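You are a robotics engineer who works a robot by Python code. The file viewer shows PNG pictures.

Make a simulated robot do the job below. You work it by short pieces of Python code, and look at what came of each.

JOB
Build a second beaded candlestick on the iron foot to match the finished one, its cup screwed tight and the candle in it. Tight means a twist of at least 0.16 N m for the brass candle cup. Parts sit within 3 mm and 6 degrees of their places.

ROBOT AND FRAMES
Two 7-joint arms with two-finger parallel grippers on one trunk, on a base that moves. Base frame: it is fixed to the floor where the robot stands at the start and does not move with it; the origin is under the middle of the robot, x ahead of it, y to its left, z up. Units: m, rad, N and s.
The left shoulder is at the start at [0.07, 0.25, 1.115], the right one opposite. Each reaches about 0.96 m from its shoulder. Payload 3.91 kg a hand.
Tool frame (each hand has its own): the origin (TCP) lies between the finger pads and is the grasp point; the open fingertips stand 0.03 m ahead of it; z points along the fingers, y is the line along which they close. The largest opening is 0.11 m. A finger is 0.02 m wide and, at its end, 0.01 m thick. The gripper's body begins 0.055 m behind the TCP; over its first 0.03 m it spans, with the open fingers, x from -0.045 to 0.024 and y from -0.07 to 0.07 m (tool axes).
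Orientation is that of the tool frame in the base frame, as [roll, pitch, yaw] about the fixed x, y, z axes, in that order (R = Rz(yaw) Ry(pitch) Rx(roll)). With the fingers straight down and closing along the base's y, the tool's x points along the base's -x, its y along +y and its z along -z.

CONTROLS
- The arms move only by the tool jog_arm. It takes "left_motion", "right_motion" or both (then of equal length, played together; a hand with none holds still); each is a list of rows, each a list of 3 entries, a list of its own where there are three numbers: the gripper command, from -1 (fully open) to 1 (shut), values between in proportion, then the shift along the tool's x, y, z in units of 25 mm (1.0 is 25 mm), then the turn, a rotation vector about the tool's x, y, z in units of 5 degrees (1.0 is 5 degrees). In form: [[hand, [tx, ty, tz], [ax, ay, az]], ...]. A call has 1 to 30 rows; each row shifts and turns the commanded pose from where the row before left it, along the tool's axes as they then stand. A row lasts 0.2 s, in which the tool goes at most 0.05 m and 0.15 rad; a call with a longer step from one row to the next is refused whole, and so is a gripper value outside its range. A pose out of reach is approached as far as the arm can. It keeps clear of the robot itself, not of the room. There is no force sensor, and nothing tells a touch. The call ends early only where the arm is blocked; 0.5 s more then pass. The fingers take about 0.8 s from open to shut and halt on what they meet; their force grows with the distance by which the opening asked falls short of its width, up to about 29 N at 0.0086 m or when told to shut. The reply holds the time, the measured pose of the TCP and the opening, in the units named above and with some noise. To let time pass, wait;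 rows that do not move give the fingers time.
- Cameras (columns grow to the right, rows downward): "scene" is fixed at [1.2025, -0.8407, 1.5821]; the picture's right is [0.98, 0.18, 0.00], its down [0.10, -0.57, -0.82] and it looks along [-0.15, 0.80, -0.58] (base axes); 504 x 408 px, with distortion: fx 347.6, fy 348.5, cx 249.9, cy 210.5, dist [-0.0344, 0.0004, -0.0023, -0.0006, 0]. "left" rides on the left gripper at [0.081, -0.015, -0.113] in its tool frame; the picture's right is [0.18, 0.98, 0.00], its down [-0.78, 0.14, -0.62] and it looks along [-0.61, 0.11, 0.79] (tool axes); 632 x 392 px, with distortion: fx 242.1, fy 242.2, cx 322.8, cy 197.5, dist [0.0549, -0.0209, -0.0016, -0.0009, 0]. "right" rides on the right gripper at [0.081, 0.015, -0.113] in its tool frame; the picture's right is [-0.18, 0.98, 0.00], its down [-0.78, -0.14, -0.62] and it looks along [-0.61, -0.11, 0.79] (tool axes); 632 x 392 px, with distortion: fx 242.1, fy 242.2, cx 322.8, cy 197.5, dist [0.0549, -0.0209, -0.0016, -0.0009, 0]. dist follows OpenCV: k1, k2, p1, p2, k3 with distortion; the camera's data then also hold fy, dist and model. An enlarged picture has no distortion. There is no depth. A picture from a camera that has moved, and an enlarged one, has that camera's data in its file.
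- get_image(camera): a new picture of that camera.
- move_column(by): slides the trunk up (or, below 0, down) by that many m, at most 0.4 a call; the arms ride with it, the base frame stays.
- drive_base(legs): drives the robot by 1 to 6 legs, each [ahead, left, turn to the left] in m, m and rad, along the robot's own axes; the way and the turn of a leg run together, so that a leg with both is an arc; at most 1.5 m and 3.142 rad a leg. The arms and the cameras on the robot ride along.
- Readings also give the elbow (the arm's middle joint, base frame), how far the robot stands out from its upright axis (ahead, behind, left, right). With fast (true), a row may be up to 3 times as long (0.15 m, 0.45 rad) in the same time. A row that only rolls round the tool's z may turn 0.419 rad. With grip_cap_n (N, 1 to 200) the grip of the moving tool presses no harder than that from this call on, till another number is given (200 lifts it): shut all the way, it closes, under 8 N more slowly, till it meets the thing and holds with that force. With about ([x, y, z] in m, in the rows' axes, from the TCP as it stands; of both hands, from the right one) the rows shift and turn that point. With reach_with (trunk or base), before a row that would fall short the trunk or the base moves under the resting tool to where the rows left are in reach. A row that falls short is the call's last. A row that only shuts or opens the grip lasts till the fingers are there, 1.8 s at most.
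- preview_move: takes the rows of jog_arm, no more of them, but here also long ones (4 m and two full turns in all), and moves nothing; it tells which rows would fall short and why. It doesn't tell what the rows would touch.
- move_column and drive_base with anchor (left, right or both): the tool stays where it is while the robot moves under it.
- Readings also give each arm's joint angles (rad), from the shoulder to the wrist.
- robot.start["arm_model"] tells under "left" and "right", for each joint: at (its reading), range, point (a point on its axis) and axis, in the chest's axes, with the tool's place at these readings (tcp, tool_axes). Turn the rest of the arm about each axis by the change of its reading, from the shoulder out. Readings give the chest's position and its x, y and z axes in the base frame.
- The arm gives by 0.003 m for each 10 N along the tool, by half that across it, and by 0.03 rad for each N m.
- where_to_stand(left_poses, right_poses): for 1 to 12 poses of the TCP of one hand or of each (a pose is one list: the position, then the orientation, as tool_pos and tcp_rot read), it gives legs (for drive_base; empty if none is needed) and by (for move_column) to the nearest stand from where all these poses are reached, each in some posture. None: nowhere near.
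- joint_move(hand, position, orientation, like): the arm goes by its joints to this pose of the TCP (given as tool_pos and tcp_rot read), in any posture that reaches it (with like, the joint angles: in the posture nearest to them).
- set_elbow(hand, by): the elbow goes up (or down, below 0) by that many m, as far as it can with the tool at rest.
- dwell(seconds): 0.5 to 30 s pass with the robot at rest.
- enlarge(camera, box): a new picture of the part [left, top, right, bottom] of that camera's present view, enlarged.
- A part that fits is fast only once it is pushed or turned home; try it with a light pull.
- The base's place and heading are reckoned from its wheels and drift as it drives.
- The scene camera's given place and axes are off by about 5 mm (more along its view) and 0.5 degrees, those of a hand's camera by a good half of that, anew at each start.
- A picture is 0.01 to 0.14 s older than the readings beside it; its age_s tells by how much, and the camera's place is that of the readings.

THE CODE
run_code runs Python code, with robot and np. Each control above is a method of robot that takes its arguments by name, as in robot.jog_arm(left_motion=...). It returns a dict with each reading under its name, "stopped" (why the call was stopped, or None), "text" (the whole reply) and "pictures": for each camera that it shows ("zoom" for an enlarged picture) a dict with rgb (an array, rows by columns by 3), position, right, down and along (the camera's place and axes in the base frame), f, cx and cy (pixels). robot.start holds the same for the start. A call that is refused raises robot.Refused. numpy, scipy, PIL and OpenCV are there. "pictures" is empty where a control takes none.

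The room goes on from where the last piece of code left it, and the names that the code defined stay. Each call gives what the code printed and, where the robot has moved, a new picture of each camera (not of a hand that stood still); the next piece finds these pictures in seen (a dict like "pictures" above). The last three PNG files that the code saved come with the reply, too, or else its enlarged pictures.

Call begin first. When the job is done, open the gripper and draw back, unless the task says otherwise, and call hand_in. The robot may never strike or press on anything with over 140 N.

Request:
begin()

```text
The code runs in /workdir/runs/start0.
time_s: 0.0
left_tool_pos: [0.4186, 0.3264, 1.1191]
left_tcp_rot: [-3.141, -0.001, 3.141]
left_opening: 0.1099
left_joint angles: [-0.216, 2.194, 0.529, 2.147, -0.929, 1.44, -2.374]
left_elbow: [0.1386, 0.5701, 1.3483]
right_tool_pos: [0.4985, -0.0524, 1.1549]
right_tcp_rot: [3.141, -0.003, 3.141]
right_opening: 0.1098
right_joint angles: [2.211, 0.438, -1.747, 1.759, -0.988, 1.576, -1.871]
right_elbow: [0.3685, -0.4014, 1.3335]
trunk travel left (down, up): [-0.55, 0.39]
robot x, y, heading: [0.0007, 0.0002, 0.001]
stands out: [0.547, 0.29, 0.658, 0.471]
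chest position: [0.003, 0.0024, 1.1137]
chest axes: [[1.0, 0.0, -0.0031], [0.0, 1.0, -0.0009], [0.0031, 0.0009, 1.0]]
at 0 s; pictures: scene, right, left
```

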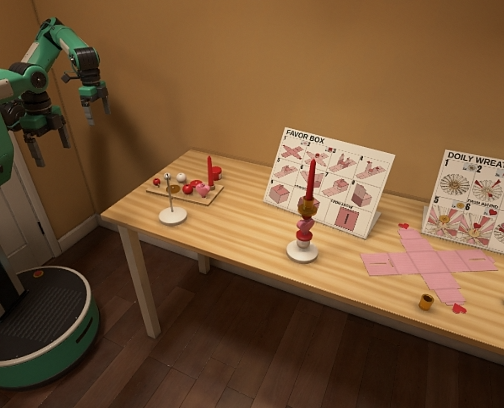

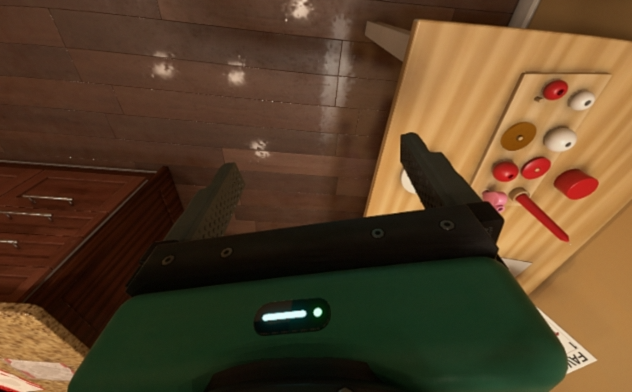

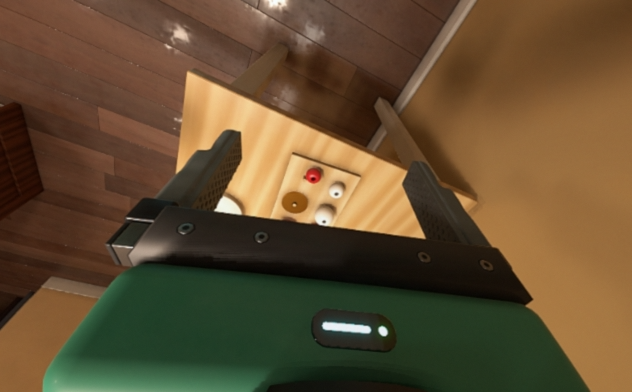

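```python
import json
from PIL import Image
print(robot.start.keys())
print({k:v for k,v in robot.start.items() if k not in ('pictures','text')})
for c,p in robot.start['pictures'].items():
    print(c,{k:v for k,v in p.items() if k!='rgb'})
def save(p,name):
    Image.fromarray(p['rgb'] if isinstance(p,dict) else p).save(name)
r=robot.enlarge(camera='scene',box=[135,140,235,230]); save(r['pictures']['zoom'],'a.png'); print(r['text'])
print({k:v for k,v in r['pictures']['zoom'].items() if k!='rgb'}, r['pictures']['zoom']['rgb'].shape)
r=robot.enlarge(camera='scene',box=[255,150,355,270]); save(r['pictures']['zoom'],'b.png')
r=robot.enlarge(camera='right',box=[450,50,632,260]); save(r['pictures']['zoom'],'c.png')
```

```text
dict_keys(['stopped', 'text', 'time_s', 'left_tool_pos', 'left_tcp_rot', 'left_opening', 'left_joint angles', 'left_elbow', 'right_tool_pos', 'right_tcp_rot', 'right_opening', 'right_joint angles', 'right_elbow', 'trunk travel left (down, up)', 'robot x, y, heading', 'stands out', 'chest position', 'chest axes', 'pictures', 'arm_model'])
{'stopped': None, 'time_s': 0.0, 'left_tool_pos': [0.4186, 0.3264, 1.1191], 'left_tcp_rot': [-3.141, -0.001, 3.141], 'left_opening': 0.1099, 'left_joint angles': [-0.216, 2.194, 0.529, 2.147, -0.929, 1.44, -2.374], 'left_elbow': [0.1386, 0.5701, 1.3483], 'right_tool_pos': [0.4985, -0.0524, 1.1549], 'right_tcp_rot': [3.141, -0.003, 3.141], 'right_opening': 0.1098, 'right_joint angles': [2.211, 0.438, -1.747, 1.759, -0.988, 1.576, -1.871], 'right_elbow': [0.3685, -0.4014, 1.3335], 'trunk travel left (down, up)': [-0.55, 0.39], 'robot x, y, heading': [0.0007, 0.0002, 0.001], 'stands out': [0.547, 0.29, 0.658, 0.471], 'chest position': [0.003, 0.0024, 1.1137], 'chest axes': [[1.0, 0.0, -0.0031], [0.0, 1.0, -0.0009], [0.0031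, 0.0009, 1.0]], 'arm_model': {'left': {'at': [-0.21572, 2.19301, 0.52883, 2.14675, -0.92886, 1.43955, -2.37295], 'range': [[-1.15192, 2.96706], [-0.40143, 2.56563], [-2.56563, 2.56563], [0.03491, 2.51327], [-2.86234, 2.86234], [-2.00713, 2.00713], [-3.00197, 3.00197]], 'point': [[0.0665, 0.1733, 0.0007], [0.0665, 0.2489, 0.0008], [0.0813, 0.3464, 0.0692], [0.1343, 0.5679, 0.2334], [0.231, 0.4967, 0.2302], [0.4105, 0.3233, 0.1981], [0.4108, 0.3234, 0.1431]], 'axis': [[0.0, -1.0, -0.0009], [0.9775, 0.0002, -0.211], [-0.123, -0.812, -0.5705], [0.3451, 0.504, -0.7917], [-0.7134, 0.689, 0.1277], [0.6951, 0.7189, 0.0043], [-0.0053, -0.0009, 1.0]], 'slides': [False, False, False, False, False, False, False], 'tcp': [0.4115, 0.3235, 0.0081], 'tool_axes': [[-1.0, 0.0, -0.0053], [0.0, 1.0, 0.0009], [0.0053, 0.0009, -1.0]]}, 'right': {'at': [2.2122, 0.43843, -1.74673, 1.75999, -0.98716, 1.57603, -1.87029], 'range': [[-1.15192, 2.96706], [-0.40143, 2.56563], [-2.56563, 2.56563], [0.03491, 2.51327], [-2.86234, 2.86234], [-2.00713, 2.00713], [-3.00197, 3.00197]], 'point': [[0.0665, -0.1755, 0.0004], [0.0665, -0.2511, 0.0003], [0.1534, -0.3021, 0.0655], [0.3648, -0.4032, 0.22], [0.4157, -0.2951, 0.232], [0.4899, -0.0547, 0.234], [0.4902, -0.0547, 0.179]], 'axis': [[0.0, -1.0, -0.0009], [0.6008, 0.0008, -0.7994], [0.7238, -0.425, 0.5436], [-0.5322, 0.1576, 0.8318], [0.2952, 0.9554, 0.0078], [-0.9554, 0.2953, -0.0047], [0.0052, 0.001, -1.0]], 'slides': [False, False, False, False, False, False, False], 'tcp': [0.4909, -0.0545, 0.044], 'tool_axes': [[-1.0, 0.0003, -0.0052], [0.0002, 1.0, 0.001], [0.0052, 0.001, -1.0]]}}}
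scene {'position': array([ 1.2025, -0.8407,  1.5821]), 'right': array([0.984 , 0.1783, 0.    ]), 'down': array([ 0.1032, -0.5693, -0.8156]), 'along': array([-0.1454,  0.8025, -0.5786]), 'f': 347.6, 'cx': 249.9, 'cy': 210.5, 'fy': 348.5, 'dist': array([-0.0344,  0.0004, -0.0023, -0.0006,  0.    ]), 'model': 'radial', 'age_s': 0.103}
right {'position': array([ 0.4176, -0.0371,  1.2674]), 'right': array([ 0.1788,  0.9838, -0.001 ]), 'down': array([ 0.7748, -0.1402,  0.6165]), 'along': array([ 0.6064, -0.1111, -0.7873]), 'f': 242.1, 'cx': 322.8, 'cy': 197.5, 'fy': 242.2, 'dist': array([ 0.0549, -0.0209, -0.0016, -0.0009,  0.    ]), 'model': 'radial', 'age_s': 0.102}
left {'position': array([0.3378, 0.3102, 1.2322]), 'right': array([-1.788e-01,  9.839e-01, -9.000e-04]), 'down': array([0.7751, 0.1415, 0.6159]), 'along': array([ 0.606 ,  0.1094, -0.7879]), 'f': 242.1, 'cx': 322.8, 'cy': 197.5, 'fy': 242.2, 'dist': array([ 0.0549, -0.0209, -0.0016, -0.0009,  0.    ]), 'model': 'radial', 'age_s': 0.099}
4.53 times; it has an f, cx and cy of its own
{'position': array([ 1.2025, -0.8407,  1.5821]), 'right': array([0.984 , 0.1783, 0.    ]), 'down': array([ 0.1032, -0.5693, -0.8156]), 'along': array([-0.1454,  0.8025, -0.5786]), 'f': 1576.2, 'cx': 547.2, 'cy': 319.4, 'age_s': 0.103} (408, 504, 3)
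at 0 s; pictures: a.png, b.png, c.png
```

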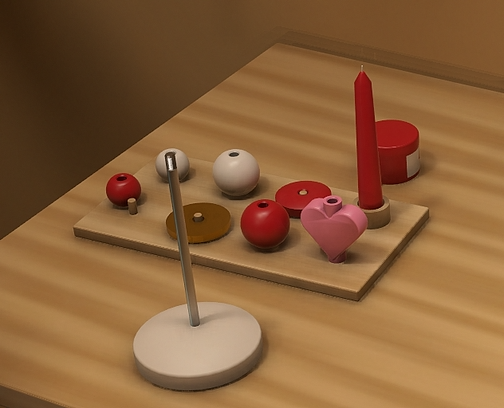

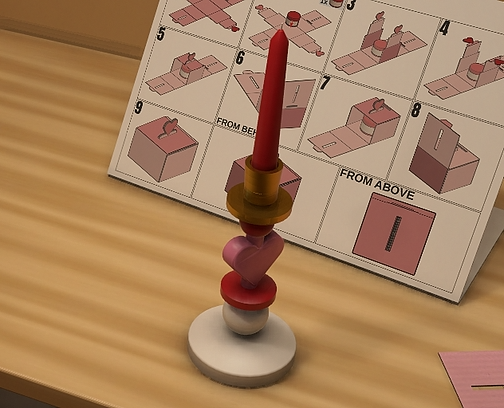

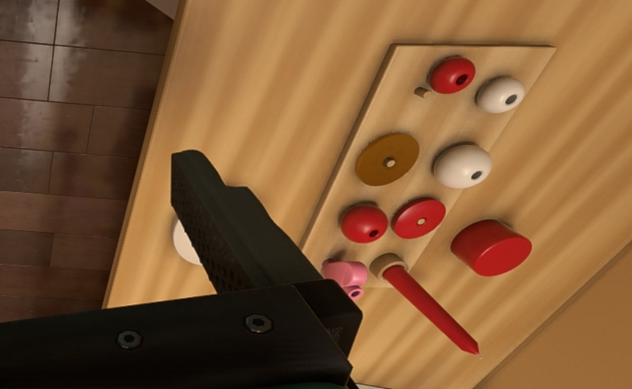

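```python
r=robot.enlarge(camera='scene',box=[275,185,335,265]); save(r['pictures']['zoom'],'a.png'); print(r['text'])
r=robot.enlarge(camera='scene',box=[390,270,470,330]); save(r['pictures']['zoom'],'b.png')
r=robot.enlarge(camera='scene',box=[350,130,504,330]); save(r['pictures']['zoom'],'c.png')
```

```text
5.10 times; it has an f, cx and cy of its own
at 0 s; pictures: a.png, b.png, c.png
```

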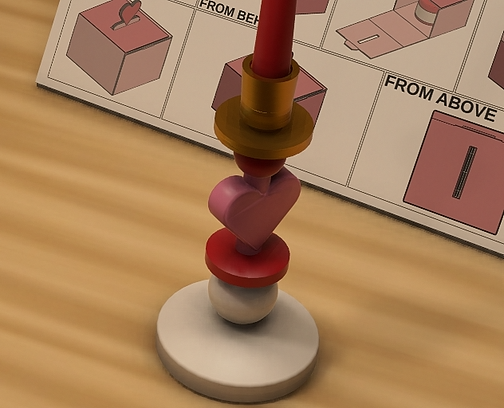

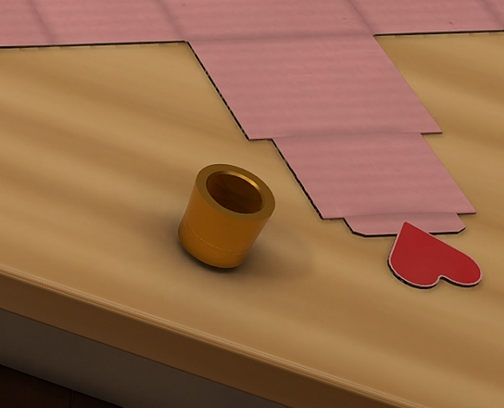

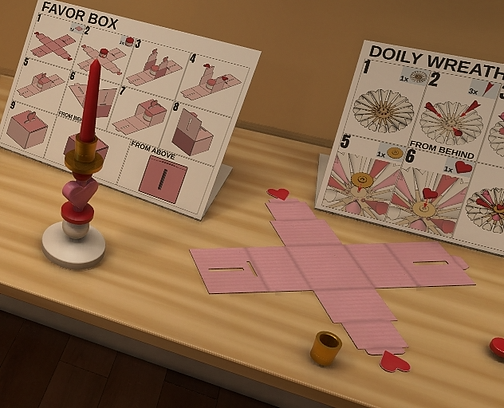

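```python
import cv2
from scipy.spatial.transform import Rotation as Rot
np.set_printoptions(precision=4,suppress=True,linewidth=160)
def Kd(p):
    K=np.array([[p['f'],0,p['cx']],[0,p.get('fy',p['f']),p['cy']],[0,0,1.]])
    d=np.array(p['dist'],float) if 'dist' in p else np.zeros(5)
    return K,d
def Rc(p): return np.array([p['right'],p['down'],p['along']]).T
def ray(p,u,v):
    K,d=Kd(p)
    x=cv2.undistortPoints(np.array([[[u,v]]],float),K,d)[0,0]
    w=Rc(p)@np.array([x[0],x[1],1.]); return np.array(p['position']),w/np.linalg.norm(w)
def proj(p,X):
    X=np.atleast_2d(np.array(X,float)); K,d=Kd(p)
    Y=(X-np.array(p['position']))@np.linalg.inv(Rc(p)).T
    return cv2.projectPoints(Y,np.zeros(3),np.zeros(3),K,d)[0][:,0]
def tri(*obs):
    A=np.zeros((3,3));b=np.zeros(3);rs=[]
    for p,u,v in obs:
        o,w=ray(p,u,v);M=np.eye(3)-np.outer(w,w);A+=M;b+=M@o;rs.append((o,M))
    X=np.linalg.solve(A,b); return X,np.array([np.linalg.norm(M@(X-o)) for o,M in rs])
def onz(p,u,v,z):
    o,w=ray(p,u,v); return o+w*(z-o[2])/w[2]
S=robot.start['pictures']
print('corner FL',tri((S['scene'],101,216),(S['right'],415,20),(S['left'],188,71)))
print('corner BL',tri((S['scene'],191,149),(S['left'],478,203)))
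print('red small',tri((S['scene'],157,182),(S['right'],555,90),(S['left'],313,175)))
print('white small',tri((S['scene'],168,176.5),(S['right'],581,100),(S['left'],337,190)))
print('white big',tri((S['scene'],182,178),(S['right'],560,139),(S['left'],325,214)))
print('brass',tri((S['scene'],173.5,189),(S['right'],519,136),(S['left'],294,202)))
```

```text
corner FL (array([0.4597, 0.1053, 0.797 ]), array([0.0074, 0.008 , 0.0081]))
corner BL (array([0.6158, 0.709 , 0.8106]), array([0.0002, 0.0002]))
red small (array([0.5968, 0.3305, 0.8303]), array([0.0055, 0.0092, 0.0068]))
white small (array([0.6244, 0.3843, 0.8285]), array([0.0058, 0.0104, 0.0073]))
white big (array([0.6917, 0.3723, 0.834 ]), array([0.0058, 0.0102, 0.0069]))
brass (array([0.6782, 0.302 , 0.8225]), array([0.0044, 0.0077, 0.0058]))
at 0 s; pictures: none, as the robot has not moved
```

```python
sc=S['scene']
for n,(u,v,z) in dict(FL=(101,216,.8),BL=(191,149,.8),Fr=(503,346,.8),Fm=(300,280,.8),foot=(173,215,.81),fin=(302,250,.81),cup=(425,305,.8),tin=(216,175,.8),card0=(263,202,.8),card1=(366,238,.8),candle=(211,187,.81),heart=(202,193,.81),leg=(153,337,0)).items():
    print(n,onz(sc,u,v,z))
im=Image.fromarray(sc['rgb']).resize((1512,1224),Image.LANCZOS); im.save('a.png')
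```

```text
FL [0.4525 0.1059 0.8   ]
BL [0.6078 0.7298 0.8   ]
Fr [ 1.749 -0.23   0.8  ]
Fm [ 1.221  -0.0877  0.8   ]
foot [0.7281 0.1494 0.81  ]
fin [1.2187 0.0387 0.81  ]
cup [ 1.5779 -0.1236  0.8   ]
tin [0.805  0.4899 0.8   ]
card0 [1.0474 0.3115 0.8   ]
card1 [1.4372 0.1523 0.8   ]
candle [0.8155 0.3698 0.81  ]
heart [0.7915 0.3174 0.81  ]
leg [0.51   0.1393 0.    ]
at 0 s; pictures: a.png
```

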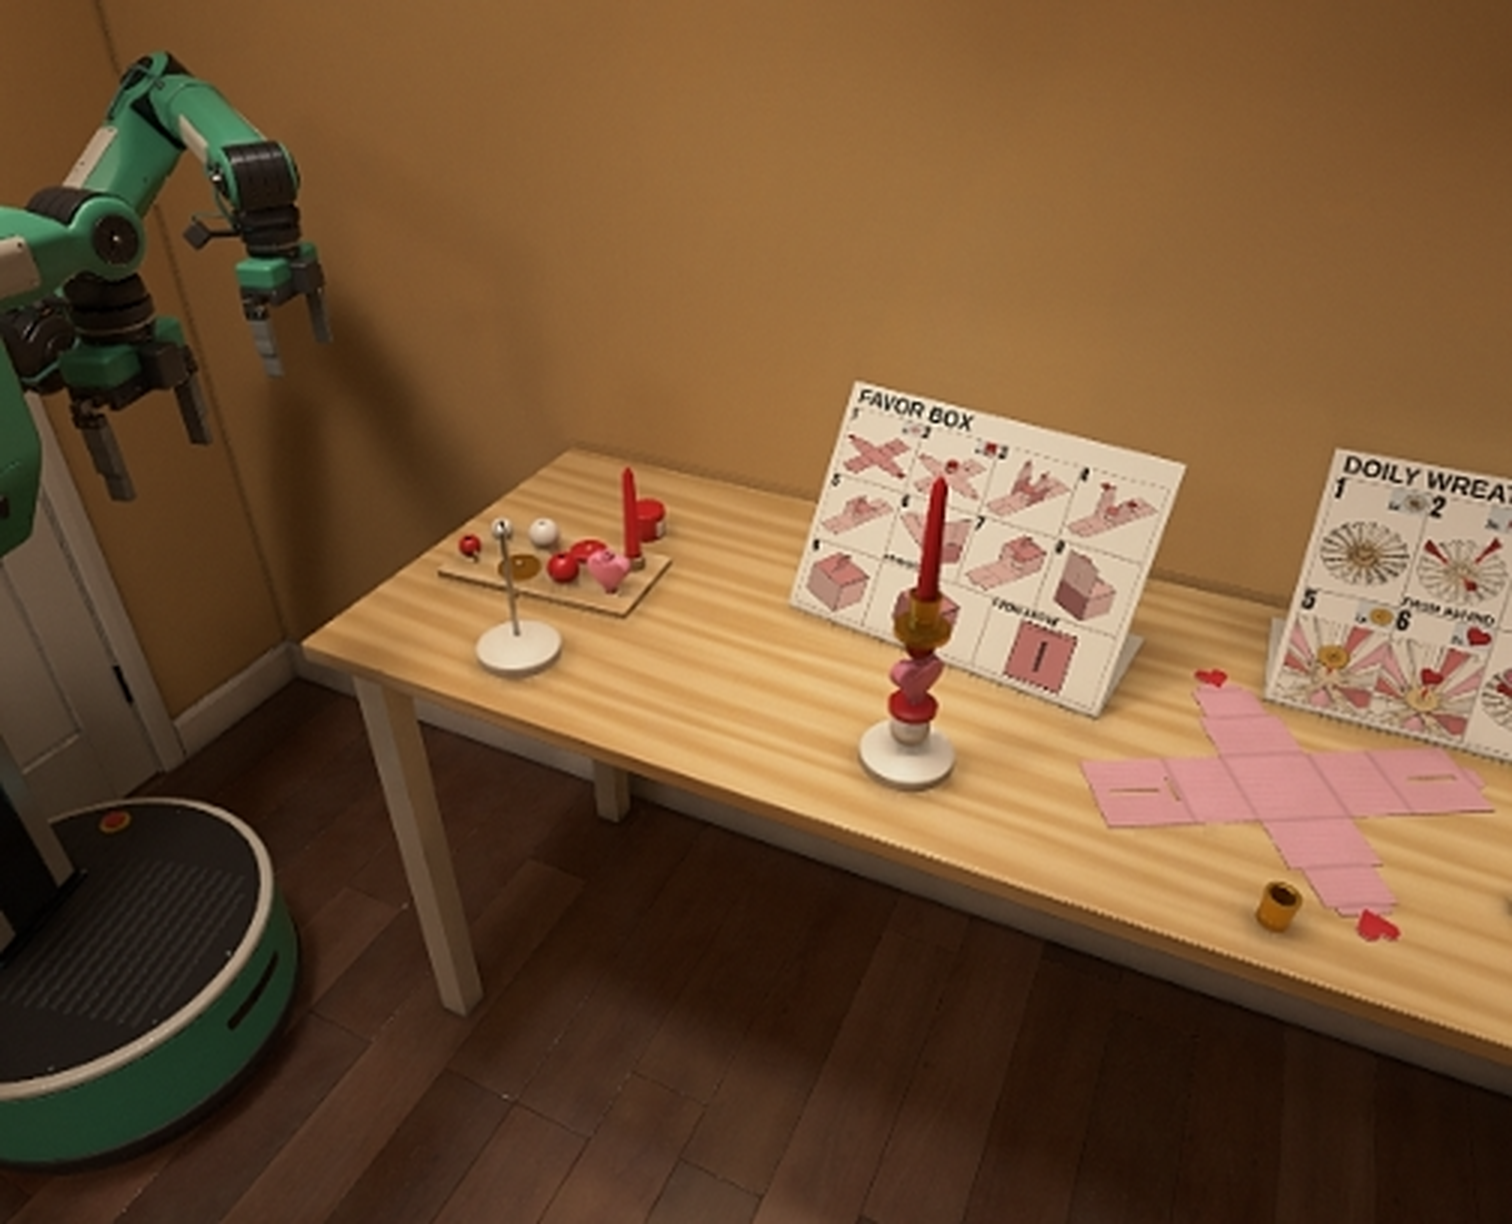

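```python
for (u,v) in [(165,168),(0,162),(150,172),(178,205),(140,245)]:
    print((u,v),onz(S['right'],u,v,0.0),onz(S['right'],u,v,0.1))
for (u,v) in [(0,303),(60,312),(85,345)]:
    print((u,v),onz(S['right'],u,v,0.9))
for (u,v) in [(17,102),(43,188),(0,220),(0,103)]:
    print('L',(u,v),onz(S['left'],u,v,0.0))
for (u,v) in [(50,280),(110,290),(0,325)]:
    print('L',(u,v),onz(S['left'],u,v,0.9))
Image.fromarray(S['right']['rgb']).resize((1264,784),Image.LANCZOS).save('a.png')
Image.fromarray(S['left']['rgb']).resize((1264,784),Image.LANCZOS).save('b.png')
```

```text
(165, 168) [ 1.0078 -1.1016  0.    ] [ 0.9612 -1.0176  0.1   ]
(0, 162) [ 0.8087 -2.0091  0.    ] [ 0.7778 -1.8535  0.1   ]
(150, 172) [ 1.0184 -1.2042  0.    ] [ 0.971  -1.1121  0.1   ]
(178, 205) [ 1.285  -1.1821  0.    ] [ 1.2166 -1.0917  0.1   ]
(140, 245) [ 1.6008 -1.6722  0.    ] [ 1.5074 -1.5432  0.1   ]
(0, 303) [ 0.9121 -1.0482  0.9   ]
(60, 312) [ 0.9822 -0.9155  0.9   ]
(85, 345) [ 1.1947 -1.0156  0.9   ]
L (17, 102) [ 0.9794 -1.0685  0.    ]
L (43, 188) [ 1.5214 -1.1978  0.    ]
L (0, 220) [ 1.8698 -1.6193  0.    ]
L (0, 103) [ 0.9991 -1.1553  0.    ]
L (50, 280) [ 0.9393 -0.2091  0.9   ]
L (110, 290) [ 0.9601 -0.0915  0.9   ]
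L (0, 325) [ 1.2125 -0.462   0.9   ]
at 0 s; pictures: a.png, b.png
```

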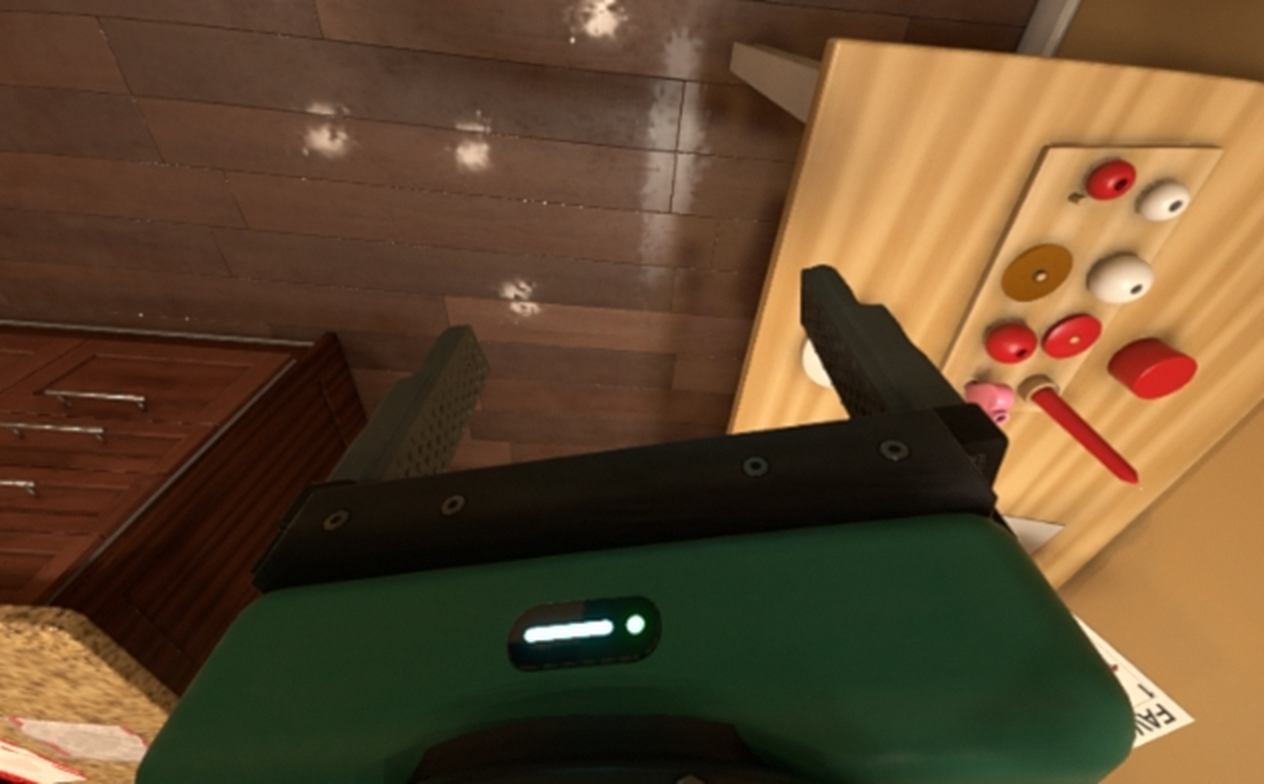

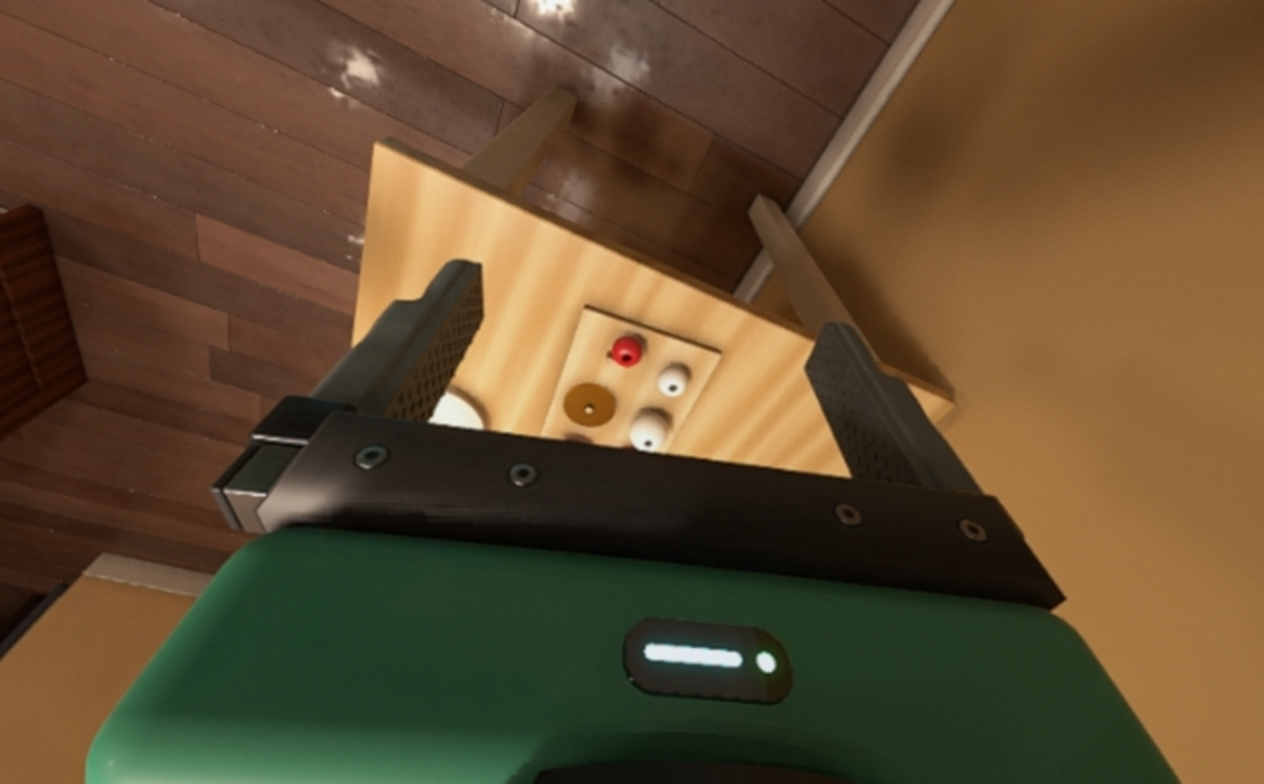

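```python
ST={}
def upd(r):
    for k,v in r.items():
        if k not in('pictures','text'): ST[k]=v
    if r.get('stopped'): print('STOPPED:',r['stopped'])
    return r
upd(robot.start)
def pose(h,r=None):
    r=r or ST
    return np.array(r[h+'_tool_pos']),Rot.from_euler('xyz',r[h+'_tcp_rot']).as_matrix()
GR={'left':-1.0,'right':-1.0}
def rows_to(p0,R0,p1,R1,g,step=0.03,astep=0.12,n=None):
    rv=Rot.from_matrix(R0.T@R1).as_rotvec()
    if n is None: n=max(1,int(np.ceil(max(np.linalg.norm(p1-p0)/step,np.linalg.norm(rv)/astep))))
    rows=[];R=R0.copy()
    for i in range(n):
        t=R.T@(p1-p0)/n
        rows.append([g,(t/0.025).tolist(),(rv/n/np.radians(5)).tolist()])
        R=R@Rot.from_rotvec(rv/n).as_matrix()
    return rows
def jog(h,rows,**kw):
    r=None
    for i in range(0,len(rows),30):
        r=upd(robot.jog_arm(**{h+'_motion':rows[i:i+30]},**kw))
        if r['stopped']: break
    return r
def goto(h,p=None,R=None,step=0.03,astep=0.12,verbose=True,**kw):
    p0,R0=pose(h)
    p=p0 if p is None else np.array(p,float); R=R0 if R is None else R
    r=jog(h,rows_to(p0,R0,p,R,GR[h],step,astep),**kw)
    p2,R2=pose(h)
    if verbose: print(h,'at',p2,'err mm',(p2-p)*1000,'deg',np.degrees(Rot.from_matrix(R2@R.T).as_rotvec()).round(2),'open',ST[h+'_opening'])
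    return r
def prev(h,p,R):
    p0,R0=pose(h)
    r=robot.preview_move(**{h+'_motion':rows_to(p0,R0,np.array(p,float),R,GR[h],n=12)})
    return r['text']
def Rz(a): return Rot.from_euler('z',a,degrees=True).as_matrix()
def Ry(a): return Rot.from_euler('y',a,degrees=True).as_matrix()
def Rx(a): return Rot.from_euler('x',a,degrees=True).as_matrix()
RD=np.diag([-1.,1,-1])
TH=np.radians(-14.5); TA=np.array([np.cos(TH),np.sin(TH),0]); TN=np.array([-np.sin(TH),np.cos(TH),0]); TO=np.array([0.4525,0.106,0])
def W(a,n,z): return TO+a*TA+n*TN+np.array([0,0,z])
def T(X): d=np.array(X)-TO; return np.array([d@TA,d@TN,d[2]])
print('base front',onz(sc,99,305,0.2),onz(sc,70,355,0.2))
r=upd(robot.move_column(by=0.15)); print(r['text'])
p,R=pose('right')
r=goto('right',p,Rz(-100)@RD); print(r['text']); print(r['pictures'].keys())
```

```text
base front [0.2581 0.1377 0.2   ] [ 0.2753 -0.1403  0.2   ]
time_s: 2.4
left_tool_pos: [0.4182, 0.3253, 1.2682]
left_tcp_rot: [-3.141, -0.001, 3.141]
left_opening: 0.1099
left_joint angles: [-0.213, 2.194, 0.529, 2.145, -0.925, 1.442, -2.374]
left_elbow: [0.1381, 0.5686, 1.4938]
right_tool_pos: [0.4988, -0.053, 1.3046]
right_tcp_rot: [-3.141, -0.005, 3.141]
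right_opening: 0.1098
right_joint angles: [2.215, 0.438, -1.747, 1.758, -0.984, 1.58, -1.873]
right_elbow: [0.3688, -0.4031, 1.4837]
trunk travel left (down, up): [-0.7, 0.24]
robot x, y, heading: [0.0007, 0.0002, 0.001]
stands out: [0.548, 0.29, 0.658, 0.471]
chest position: [0.0045, 0.0017, 1.2619]
chest axes: [[1.0, 0.0, -0.0034], [0.0, 1.0, -0.001], [0.0034, 0.001, 1.0]]
right at [ 0.497  -0.0527  1.3057] err mm [-1.8  0.3  1.1] deg [ 0.02 -0.21 -0.13] open 0.1098
time_s: 6.5
left_tool_pos: [0.4175, 0.3239, 1.2695]
left_tcp_rot: [-3.141, -0.001, 3.141]
left_opening: 0.1099
left_joint angles: [-0.216, 2.192, 0.527, 2.149, -0.929, 1.438, -2.372]
left_elbow: [0.137, 0.5717, 1.4988]
right_tool_pos: [0.497, -0.0527, 1.3057]
right_tcp_rot: [3.138, -0.001, 1.394]
right_opening: 0.1098
right_joint angles: [2.464, 0.361, -2.066, 1.768, -0.775, 1.37, -0.288]
right_elbow: [0.3152, -0.3748, 1.5546]
right joints allow a turn about the tool's z of: [3.665, -2.967]
trunk travel left (down, up): [-0.7, 0.24]
robot x, y, heading: [0.0007, 0.0002, 0.001]
stands out: [0.568, 0.29, 0.658, 0.451]
chest position: [0.0037, 0.0005, 1.2652]
chest axes: [[1.0, 0.0, -0.003], [0.0, 1.0, -0.0009], [0.003, 0.0009, 1.0]]
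dict_keys([])
at 7 s; pictures: scene, right, left
```

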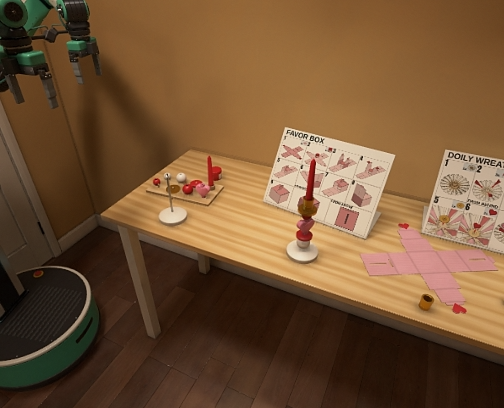

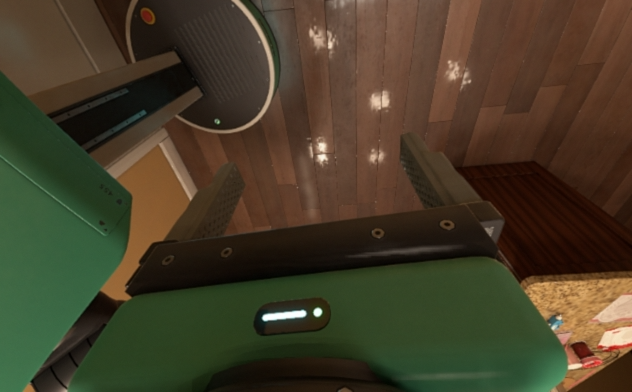

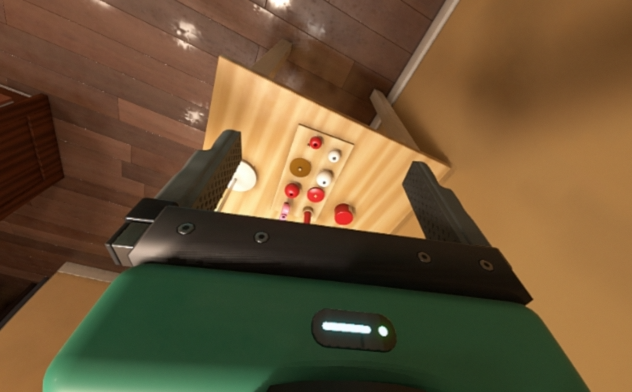

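```python
p,R=pose('right'); goto('right',p,RD)
def leg_to(a,n,hd=None):
    x,y,h=ST['robot x, y, heading']; X=W(a,n,0); d=X[:2]-[x,y]
    c,s=np.cos(h),np.sin(h)
    return [float(c*d[0]+s*d[1]),float(-s*d[0]+c*d[1]),0.0]
HD=np.radians(75.5)
r=upd(robot.drive_base(legs=[leg_to(0.0,-0.5)])); print(ST['robot x, y, heading'])
if not r['stopped']:
    r=upd(robot.drive_base(legs=[[0,0,float(HD-ST['robot x, y, heading'][2])]])); print(r['text'])
```

```text
right at [ 0.4962 -0.0541  1.3055] err mm [-0.8 -1.4 -0.2] deg [ 0.09 -0.06  0.55] open 0.1098
[0.3175, -0.3729, 0.001]
time_s: 17.0
left_tool_pos: [0.1098, 0.1151, 1.2689]
left_tcp_rot: [-3.139, 0.0, -1.834]
left_opening: 0.1099
left_joint angles: [-0.215, 2.194, 0.529, 2.147, -0.927, 1.44, -2.374]
left_elbow: [-0.1972, -0.0929, 1.4986]
right_tool_pos: [0.4952, 0.0919, 1.3061]
right_tcp_rot: [3.138, 0.0, -1.827]
right_opening: 0.1098
right_joint angles: [2.203, 0.447, -1.728, 1.768, -0.995, 1.585, -1.868]
right_elbow: [0.8044, -0.1212, 1.478]
trunk travel left (down, up): [-0.699, 0.241]
robot x, y, heading: [0.3156, -0.373, 1.308]
stands out: [0.545, 0.29, 0.657, 0.473]
chest position: [0.3163, -0.3692, 1.2636]
chest axes: [[0.2588, 0.9659, -0.0032], [-0.9659, 0.2588, -0.0006], [0.0002, 0.0033, 1.0]]
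at 17 s; pictures: scene, right, left
```

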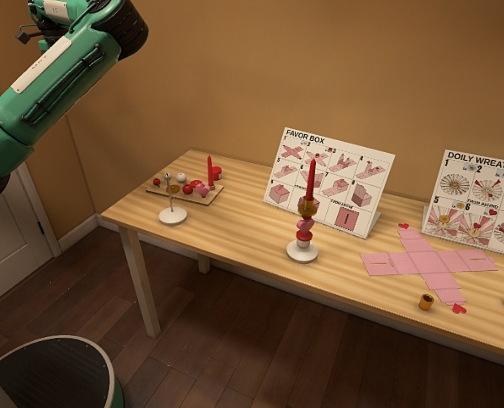

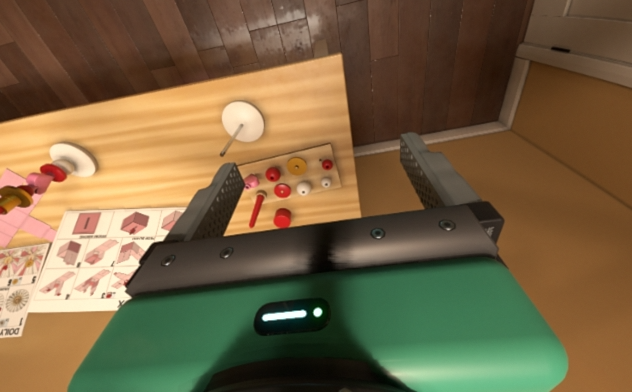

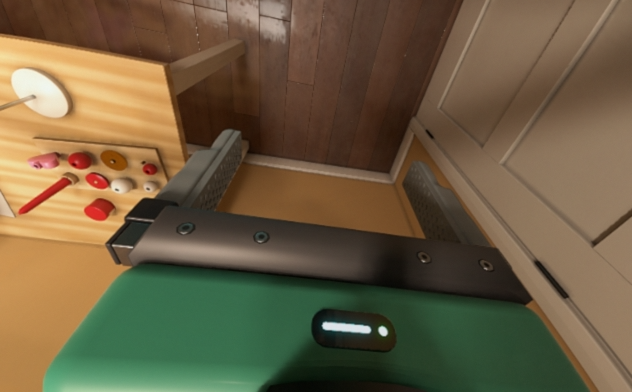

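```python
print('door wall',T(onz(seen['left'],415,118,0)),T(onz(seen['left'],462,10,0)))
r=upd(robot.drive_base(legs=[leg_to(0.72,-0.47)])); print(r['text'])
for h in('left','right'): print(h,T(pose(h)[0]))
```

```text
door wall [-0.9246  0.2467  0.    ] [-0.933  -0.2367  0.    ]
time_s: 21.4
left_tool_pos: [0.8308, -0.0421, 1.2691]
left_tcp_rot: [-3.139, -0.003, -1.829]
left_opening: 0.1099
left_joint angles: [-0.215, 2.194, 0.529, 2.147, -0.927, 1.44, -2.374]
left_elbow: [0.5239, -0.2499, 1.4971]
right_tool_pos: [1.2186, -0.0637, 1.3059]
right_tcp_rot: [3.139, 0.0, -1.82]
right_opening: 0.1098
right_joint angles: [2.203, 0.447, -1.728, 1.768, -0.995, 1.585, -1.868]
right_elbow: [1.5233, -0.2752, 1.4796]
trunk travel left (down, up): [-0.699, 0.241]
robot x, y, heading: [1.0407, -0.534, 1.315]
stands out: [0.545, 0.29, 0.657, 0.473]
chest position: [1.0406, -0.5242, 1.264]
chest axes: [[0.2542, 0.9671, -0.0032], [-0.9672, 0.2542, -0.0006], [0.0003, 0.0033, 1.0]]
left [ 0.4033 -0.0487  1.2691]
right [0.7842 0.0275 1.3059]
at 21 s; pictures: scene, right, left
```

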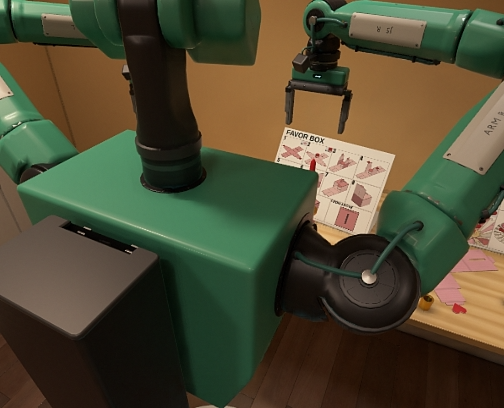

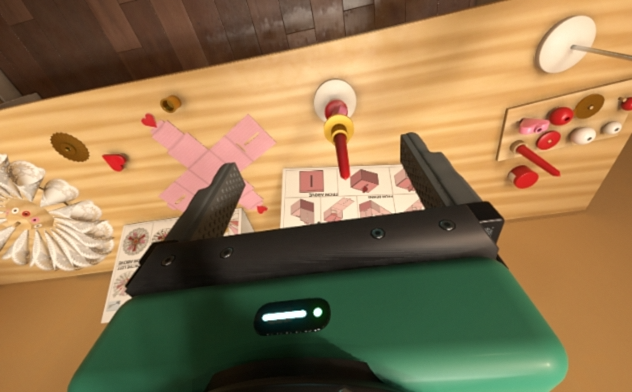

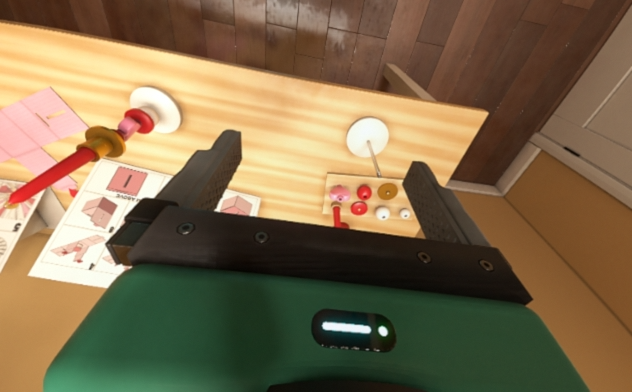

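```python
def RT(yaw=0,pitch=0,roll=0): return Rz(75.5+yaw)@Ry(-pitch)@RD@Rz(roll)
print('fin',T(onz(seen['right'],335,100,0.812)),T(onz(seen['left'],155,110,0.812)))
print('cup',T(onz(seen['right'],170,103,0.82)))
print(prev('right',W(1.147,0.03,1.05),RT()))
print(prev('left',W(0.70,-0.02,1.03),RT(-15,45)))
```

```text
fin [0.7708 0.1257 0.812 ] [0.7655 0.126  0.812 ]
cup [1.1558 0.0663 0.82  ]
every row is in reach
left hand would fall short: row 10, 11, 12 (row 10: joint 1, 2 at its end (1 is at the shoulder); short by 0.024 m and 0.052 rad; another posture of the arm reaches the last pose; with reach_with the robot looks for a place from which the rows are in reach)
at 21 s; pictures: scene
```

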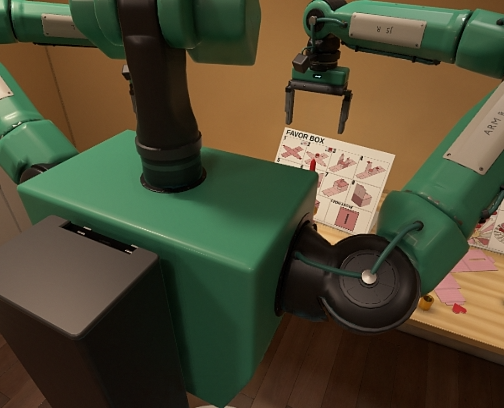

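```python
AM=robot.start['arm_model']
def fk_chest(h,q):
    m=AM[h]; Rr=np.eye(3); t=np.zeros(3); pts=[]
    for i in range(7):
        ax=np.array(m['axis'][i]); pt=np.array(m['point'][i])
        pts.append(Rr@pt+t)
        Ri=Rot.from_rotvec(ax/np.linalg.norm(ax)*(q[i]-m['at'][i])).as_matrix()
        t=t+Rr@(pt-Ri@pt); Rr=Rr@Ri
    return Rr@np.array(m['tcp'])+t, Rr@np.array(m['tool_axes']).T, np.array(pts)
def fk(h,q=None):
    q=ST[h+'_joint angles'] if q is None else q
    p,R,pts=fk_chest(h,q); C=np.array(ST['chest axes']).T; c=np.array(ST['chest position'])
    return C@p+c,C@R,pts@C.T+c
for h in('left','right'):
    p,R,pts=fk(h); print(p,pose(h)[0],np.degrees(Rot.from_matrix(R@pose(h)[1].T).as_rotvec()))
print(prev('right',W(0.80,-0.01,1.03),RT(10,45)))
print(prev('right',W(0.86,0.04,1.03),RT(45,45)))
```

```text
[ 0.8326 -0.0444  1.2709] [ 0.8308 -0.0421  1.2691] [ 0.2752  0.1014 -0.0078]
[ 1.2189 -0.0656  1.308 ] [ 1.2186 -0.0637  1.3059] [ 0.2699  0.0161 -0.036 ]
every row is in reach
every row is in reach
at 21 s; pictures: scene
```

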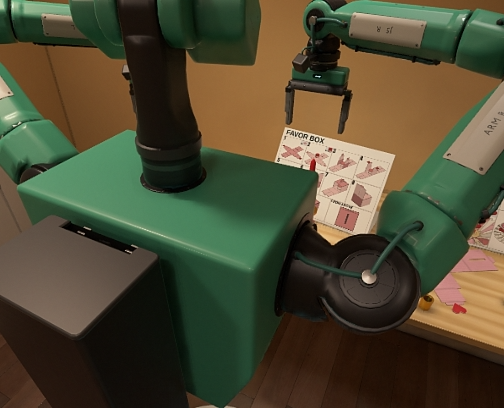

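```python
goto('right',W(0.79,-0.04,1.2),RT(5,40))
goto('right',W(0.78,-0.015,1.03),RT(5,45))
def shot(c):
    r=upd(robot.get_image(camera=c)); p=dict(r['pictures'][c]); 
    if c!='scene': p['tp'],p['tR']=pose(c); p['hand']=c
    return p
def zoom(c,box):
    r=robot.enlarge(camera=c,box=[int(round(b)) for b in box]); p=dict(r['pictures']['zoom'])
    if c!='scene': p['tp'],p['tR']=pose(c); p['hand']=c
    return p
F1=shot('right'); print(proj(F1,[W(0.768,0.126,z) for z in(0.8,0.9,1.0,1.1)]))
```

```text
right at [ 1.207 -0.13   1.2  ] err mm [-0.3214  0.5261  0.    ] deg [ 0.22 -0.01 -0.34] open 0.1098
right at [ 1.203  -0.1042  1.0302] err mm [-0.8995 -0.3814  0.2   ] deg [-0.18 -0.24  0.05] open 0.1098
[[312.4562  26.5776]
 [322.2235 102.8929]
 [332.6175 183.7391]
 [344.0571 271.8573]]
at 25 s; pictures: scene, right
```

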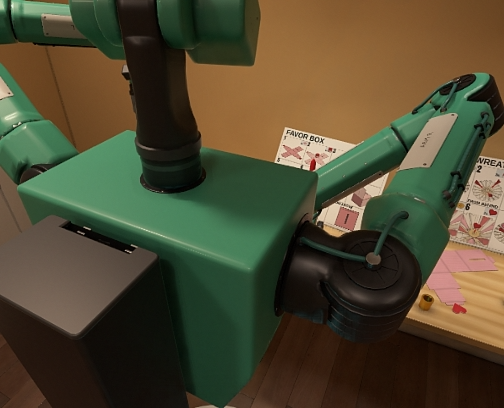

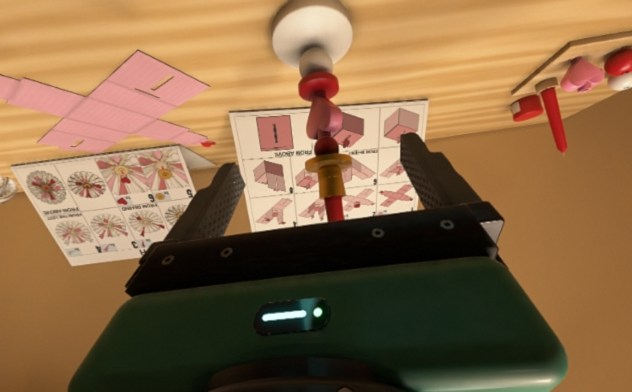

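```python
def zoom_at(c,X,half,cam=None):
    cam=cam or shot(c)
    u,v=proj(cam,X)[0]; H,Wd=cam['rgb'].shape[:2]
    hw=half*Wd/H
    b=[max(0,u-hw),max(0,v-half),min(Wd,u+hw),min(H,v+half)]
    return zoom(c,b)
def warp(p,O,ex,ey,xr,yr,s):
    xs=np.arange(xr[0],xr[1],s); ys=np.arange(yr[1],yr[0],-s)
    G=np.array(O)[None,None]+xs[None,:,None]*ex+ys[:,None,None]*ey
    Y=(G.reshape(-1,3)-np.array(p['position']))@np.linalg.inv(Rc(p)).T
    K,d=Kd(p); x=Y[:,0]/Y[:,2]; y=Y[:,1]/Y[:,2]; r2=x*x+y*y; k=1+d[0]*r2+d[1]*r2*r2
    xd=x*k+2*d[2]*x*y+d[3]*(r2+2*x*x); yd=y*k+d[2]*(r2+2*y*y)+2*d[3]*x*y
    u=(K[0,0]*xd+K[0,2]).reshape(G.shape[:2]).astype(np.float32); v=(K[1,1]*yd+K[1,2]).reshape(G.shape[:2]).astype(np.float32)
    return cv2.remap(np.ascontiguousarray(p['rgb']),u,v,cv2.INTER_CUBIC),xs,ys
def grid(im,xs,ys,step=0.01,y0=0,x0=0,alpha=0.35):
    o=im.copy(); s=abs(xs[1]-xs[0])
    for x in np.arange(np.ceil((xs[0]+x0)/step),(xs[-1]+x0)/step)*step:
        c=int(round((x-x0-xs[0])/s)); cv2.line(o,(c,0),(c,o.shape[0]),(0,255,255),1)
    for y in np.arange(np.ceil((ys[-1]+y0)/step),(ys[0]+y0)/step)*step:
        c=int(round((ys[0]+y0-y)/s)); cv2.line(o,(0,c),(o.shape[1],c),(0,255,255),1)
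    o=cv2.addWeighted(o,alpha,im,1-alpha,0)
    for x in np.arange(np.ceil((xs[0]+x0)/step),(xs[-1]+x0)/step)*step:
        c=int(round((x-x0-xs[0])/s)); cv2.putText(o,'%d'%round(x*1000),(c+1,10),0,0.33,(255,255,255),1)
    for y in np.arange(np.ceil((ys[-1]+y0)/step),(ys[0]+y0)/step)*step:
        c=int(round((ys[0]+y0-y)/s)); cv2.putText(o,'%d'%round(y*1000),(1,c-2),0,0.33,(255,255,255),1)
    return o
def side(ps,X,w,zr,s=0.00025,step=0.01):
    if isinstance(ps,dict): ps=[ps]
    out=None
    for p in ps:
        d=np.array(X)-p['position']; d[2]=0; d/=np.linalg.norm(d); ex=np.array([d[1],-d[0],0])
        im,xs,ys=warp(p,[X[0],X[1],0],ex,np.array([0,0,1.]),(-w,w),zr,s)
        out=im if out is None else np.where((im.sum(2,keepdims=True)>0),im,out)
    return grid(out,xs,ys,step)
FIN=W(0.768,0.126,0)
def fin_views():
    c=shot('right')
    return [c]+[zoom_at('right',FIN+[0,0,z],42,c) for z in(0.84,0.91,0.98)]
V1=fin_views(); A=side(V1,FIN,0.06,(0.78,1.04))
# face-on view of the heart
goto('right',W(0.85,0.0,1.03),RT(35,50)); 
goto('right',W(0.875,0.05,0.99),RT(55,52)); 
V2=fin_views(); B=side(V2,FIN,0.06,(0.78,1.04))
save(np.hstack([A,B]),'a.png')
```

```text
right at [ 1.2757 -0.1069  1.0308] err mm [ 0.2745 -0.077   0.8   ] deg [-0.03  0.29  0.45] open 0.1098
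right at [ 1.3128 -0.0649  0.9893] err mm [ 0.6518 -0.2249 -0.7   ] deg [ 0.06 -0.21 -0.08] open 0.1098
at 28 s; pictures: scene, right, a.png
```

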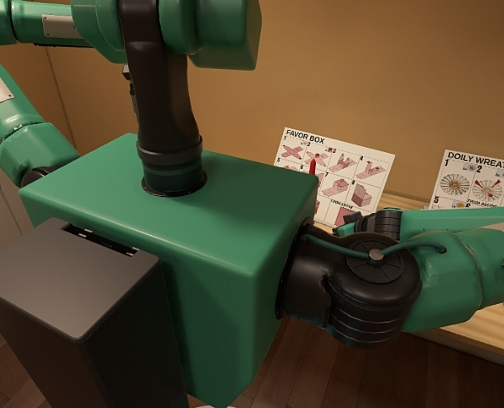

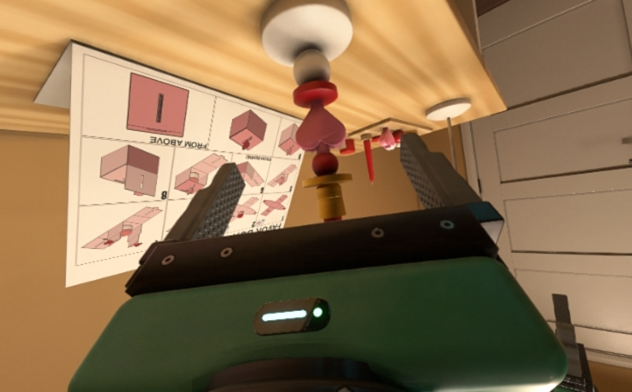

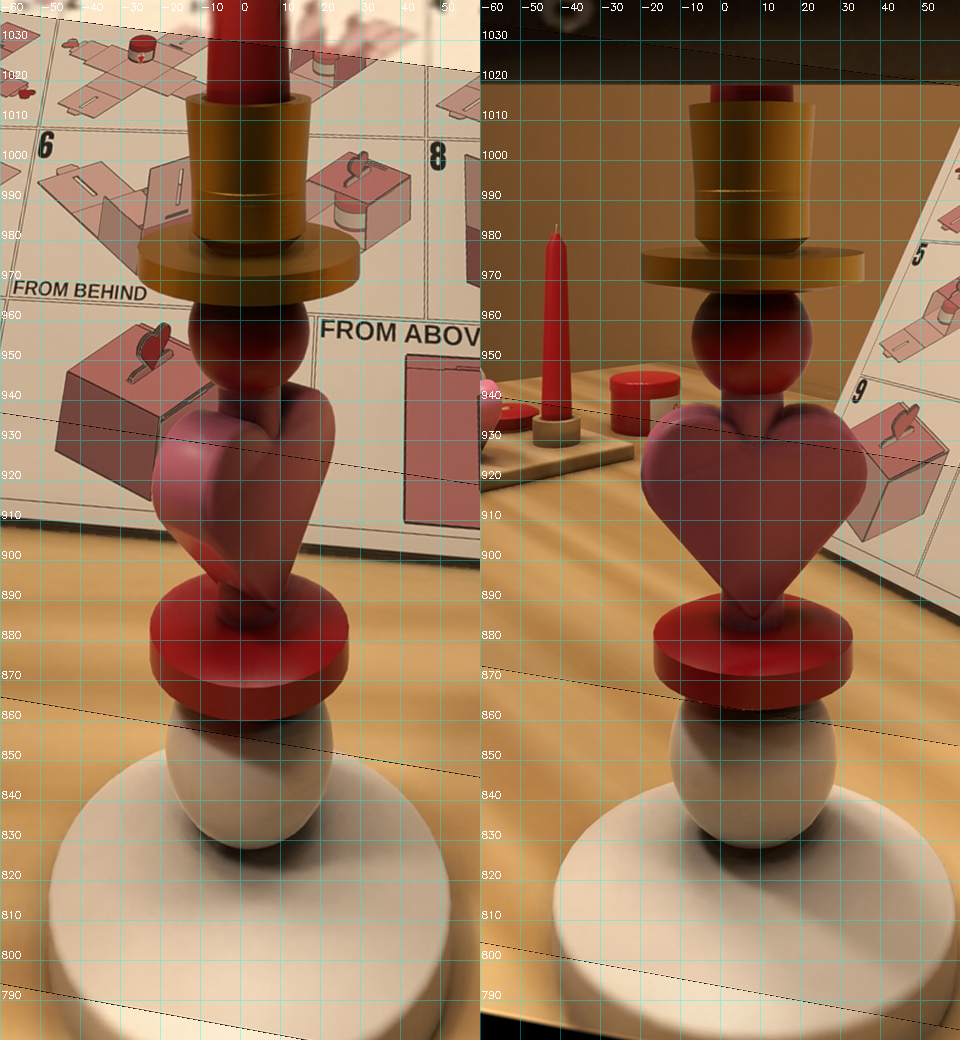

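```python
for V in (V1,V2):
    d=T(V[0]['position'])-T(FIN); print('cam dir',d,np.degrees(np.arctan2(d[0],-d[1])))
goto('right',W(0.95,0.0,1.05),RT(35,35))
goto('right',W(1.155,0.05,0.98),RT(0,0))
print(prev('left',W(0.58,-0.05,1.08),RT(0,10)))
```

```text
cam dir [ 0.0068 -0.2783  1.0519] 1.400091904091307
cam dir [ 0.2126 -0.1665  0.9944] 51.93330508342524
right at [ 1.3732 -0.1325  1.0478] err mm [ 0.9597 -0.639  -2.2   ] deg [ 0.18  0.35 -0.1 ] open 0.1098
right at [ 1.5832 -0.1342  0.9801] err mm [-0.0295  0.5815  0.1   ] deg [-0.12 -0.24  0.05] open 0.1098
every row is in reach
at 32 s; pictures: scene, right
```

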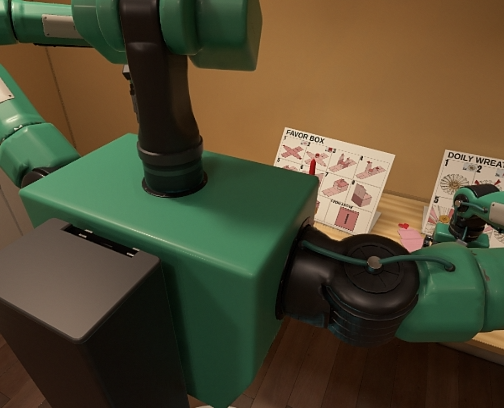

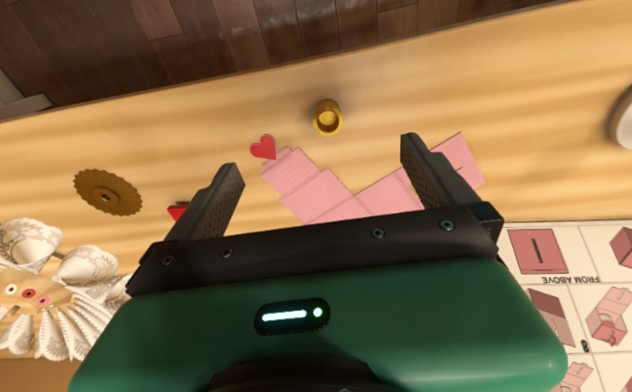

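```python
goto('left',W(0.58,-0.05,1.08),RT(0,10))
c=shot('left'); V3=[c]+[zoom_at('left',FIN+[0,0,z],42,c) for z in(0.84,0.98,0.91)]
d=T(c['position'])-T(FIN); print('cam dir',d,np.degrees(np.arctan2(d[0],-d[1])))
save(side(V3,FIN,0.06,(0.78,1.04)),'a.png')
c=shot('right'); z=zoom_at('right',W(1.155,0.063,0.83),33,c); save(z,'b.png')
```

```text
left at [ 1.0018 -0.0882  1.0786] err mm [ 0.2934 -0.5722 -1.4   ] deg [ 0.03  0.02 -0.  ] open 0.1099
cam dir [-0.1729 -0.2737  1.1762] -32.2762920343351
at 34 s; pictures: scene, left, a.png, b.png
```

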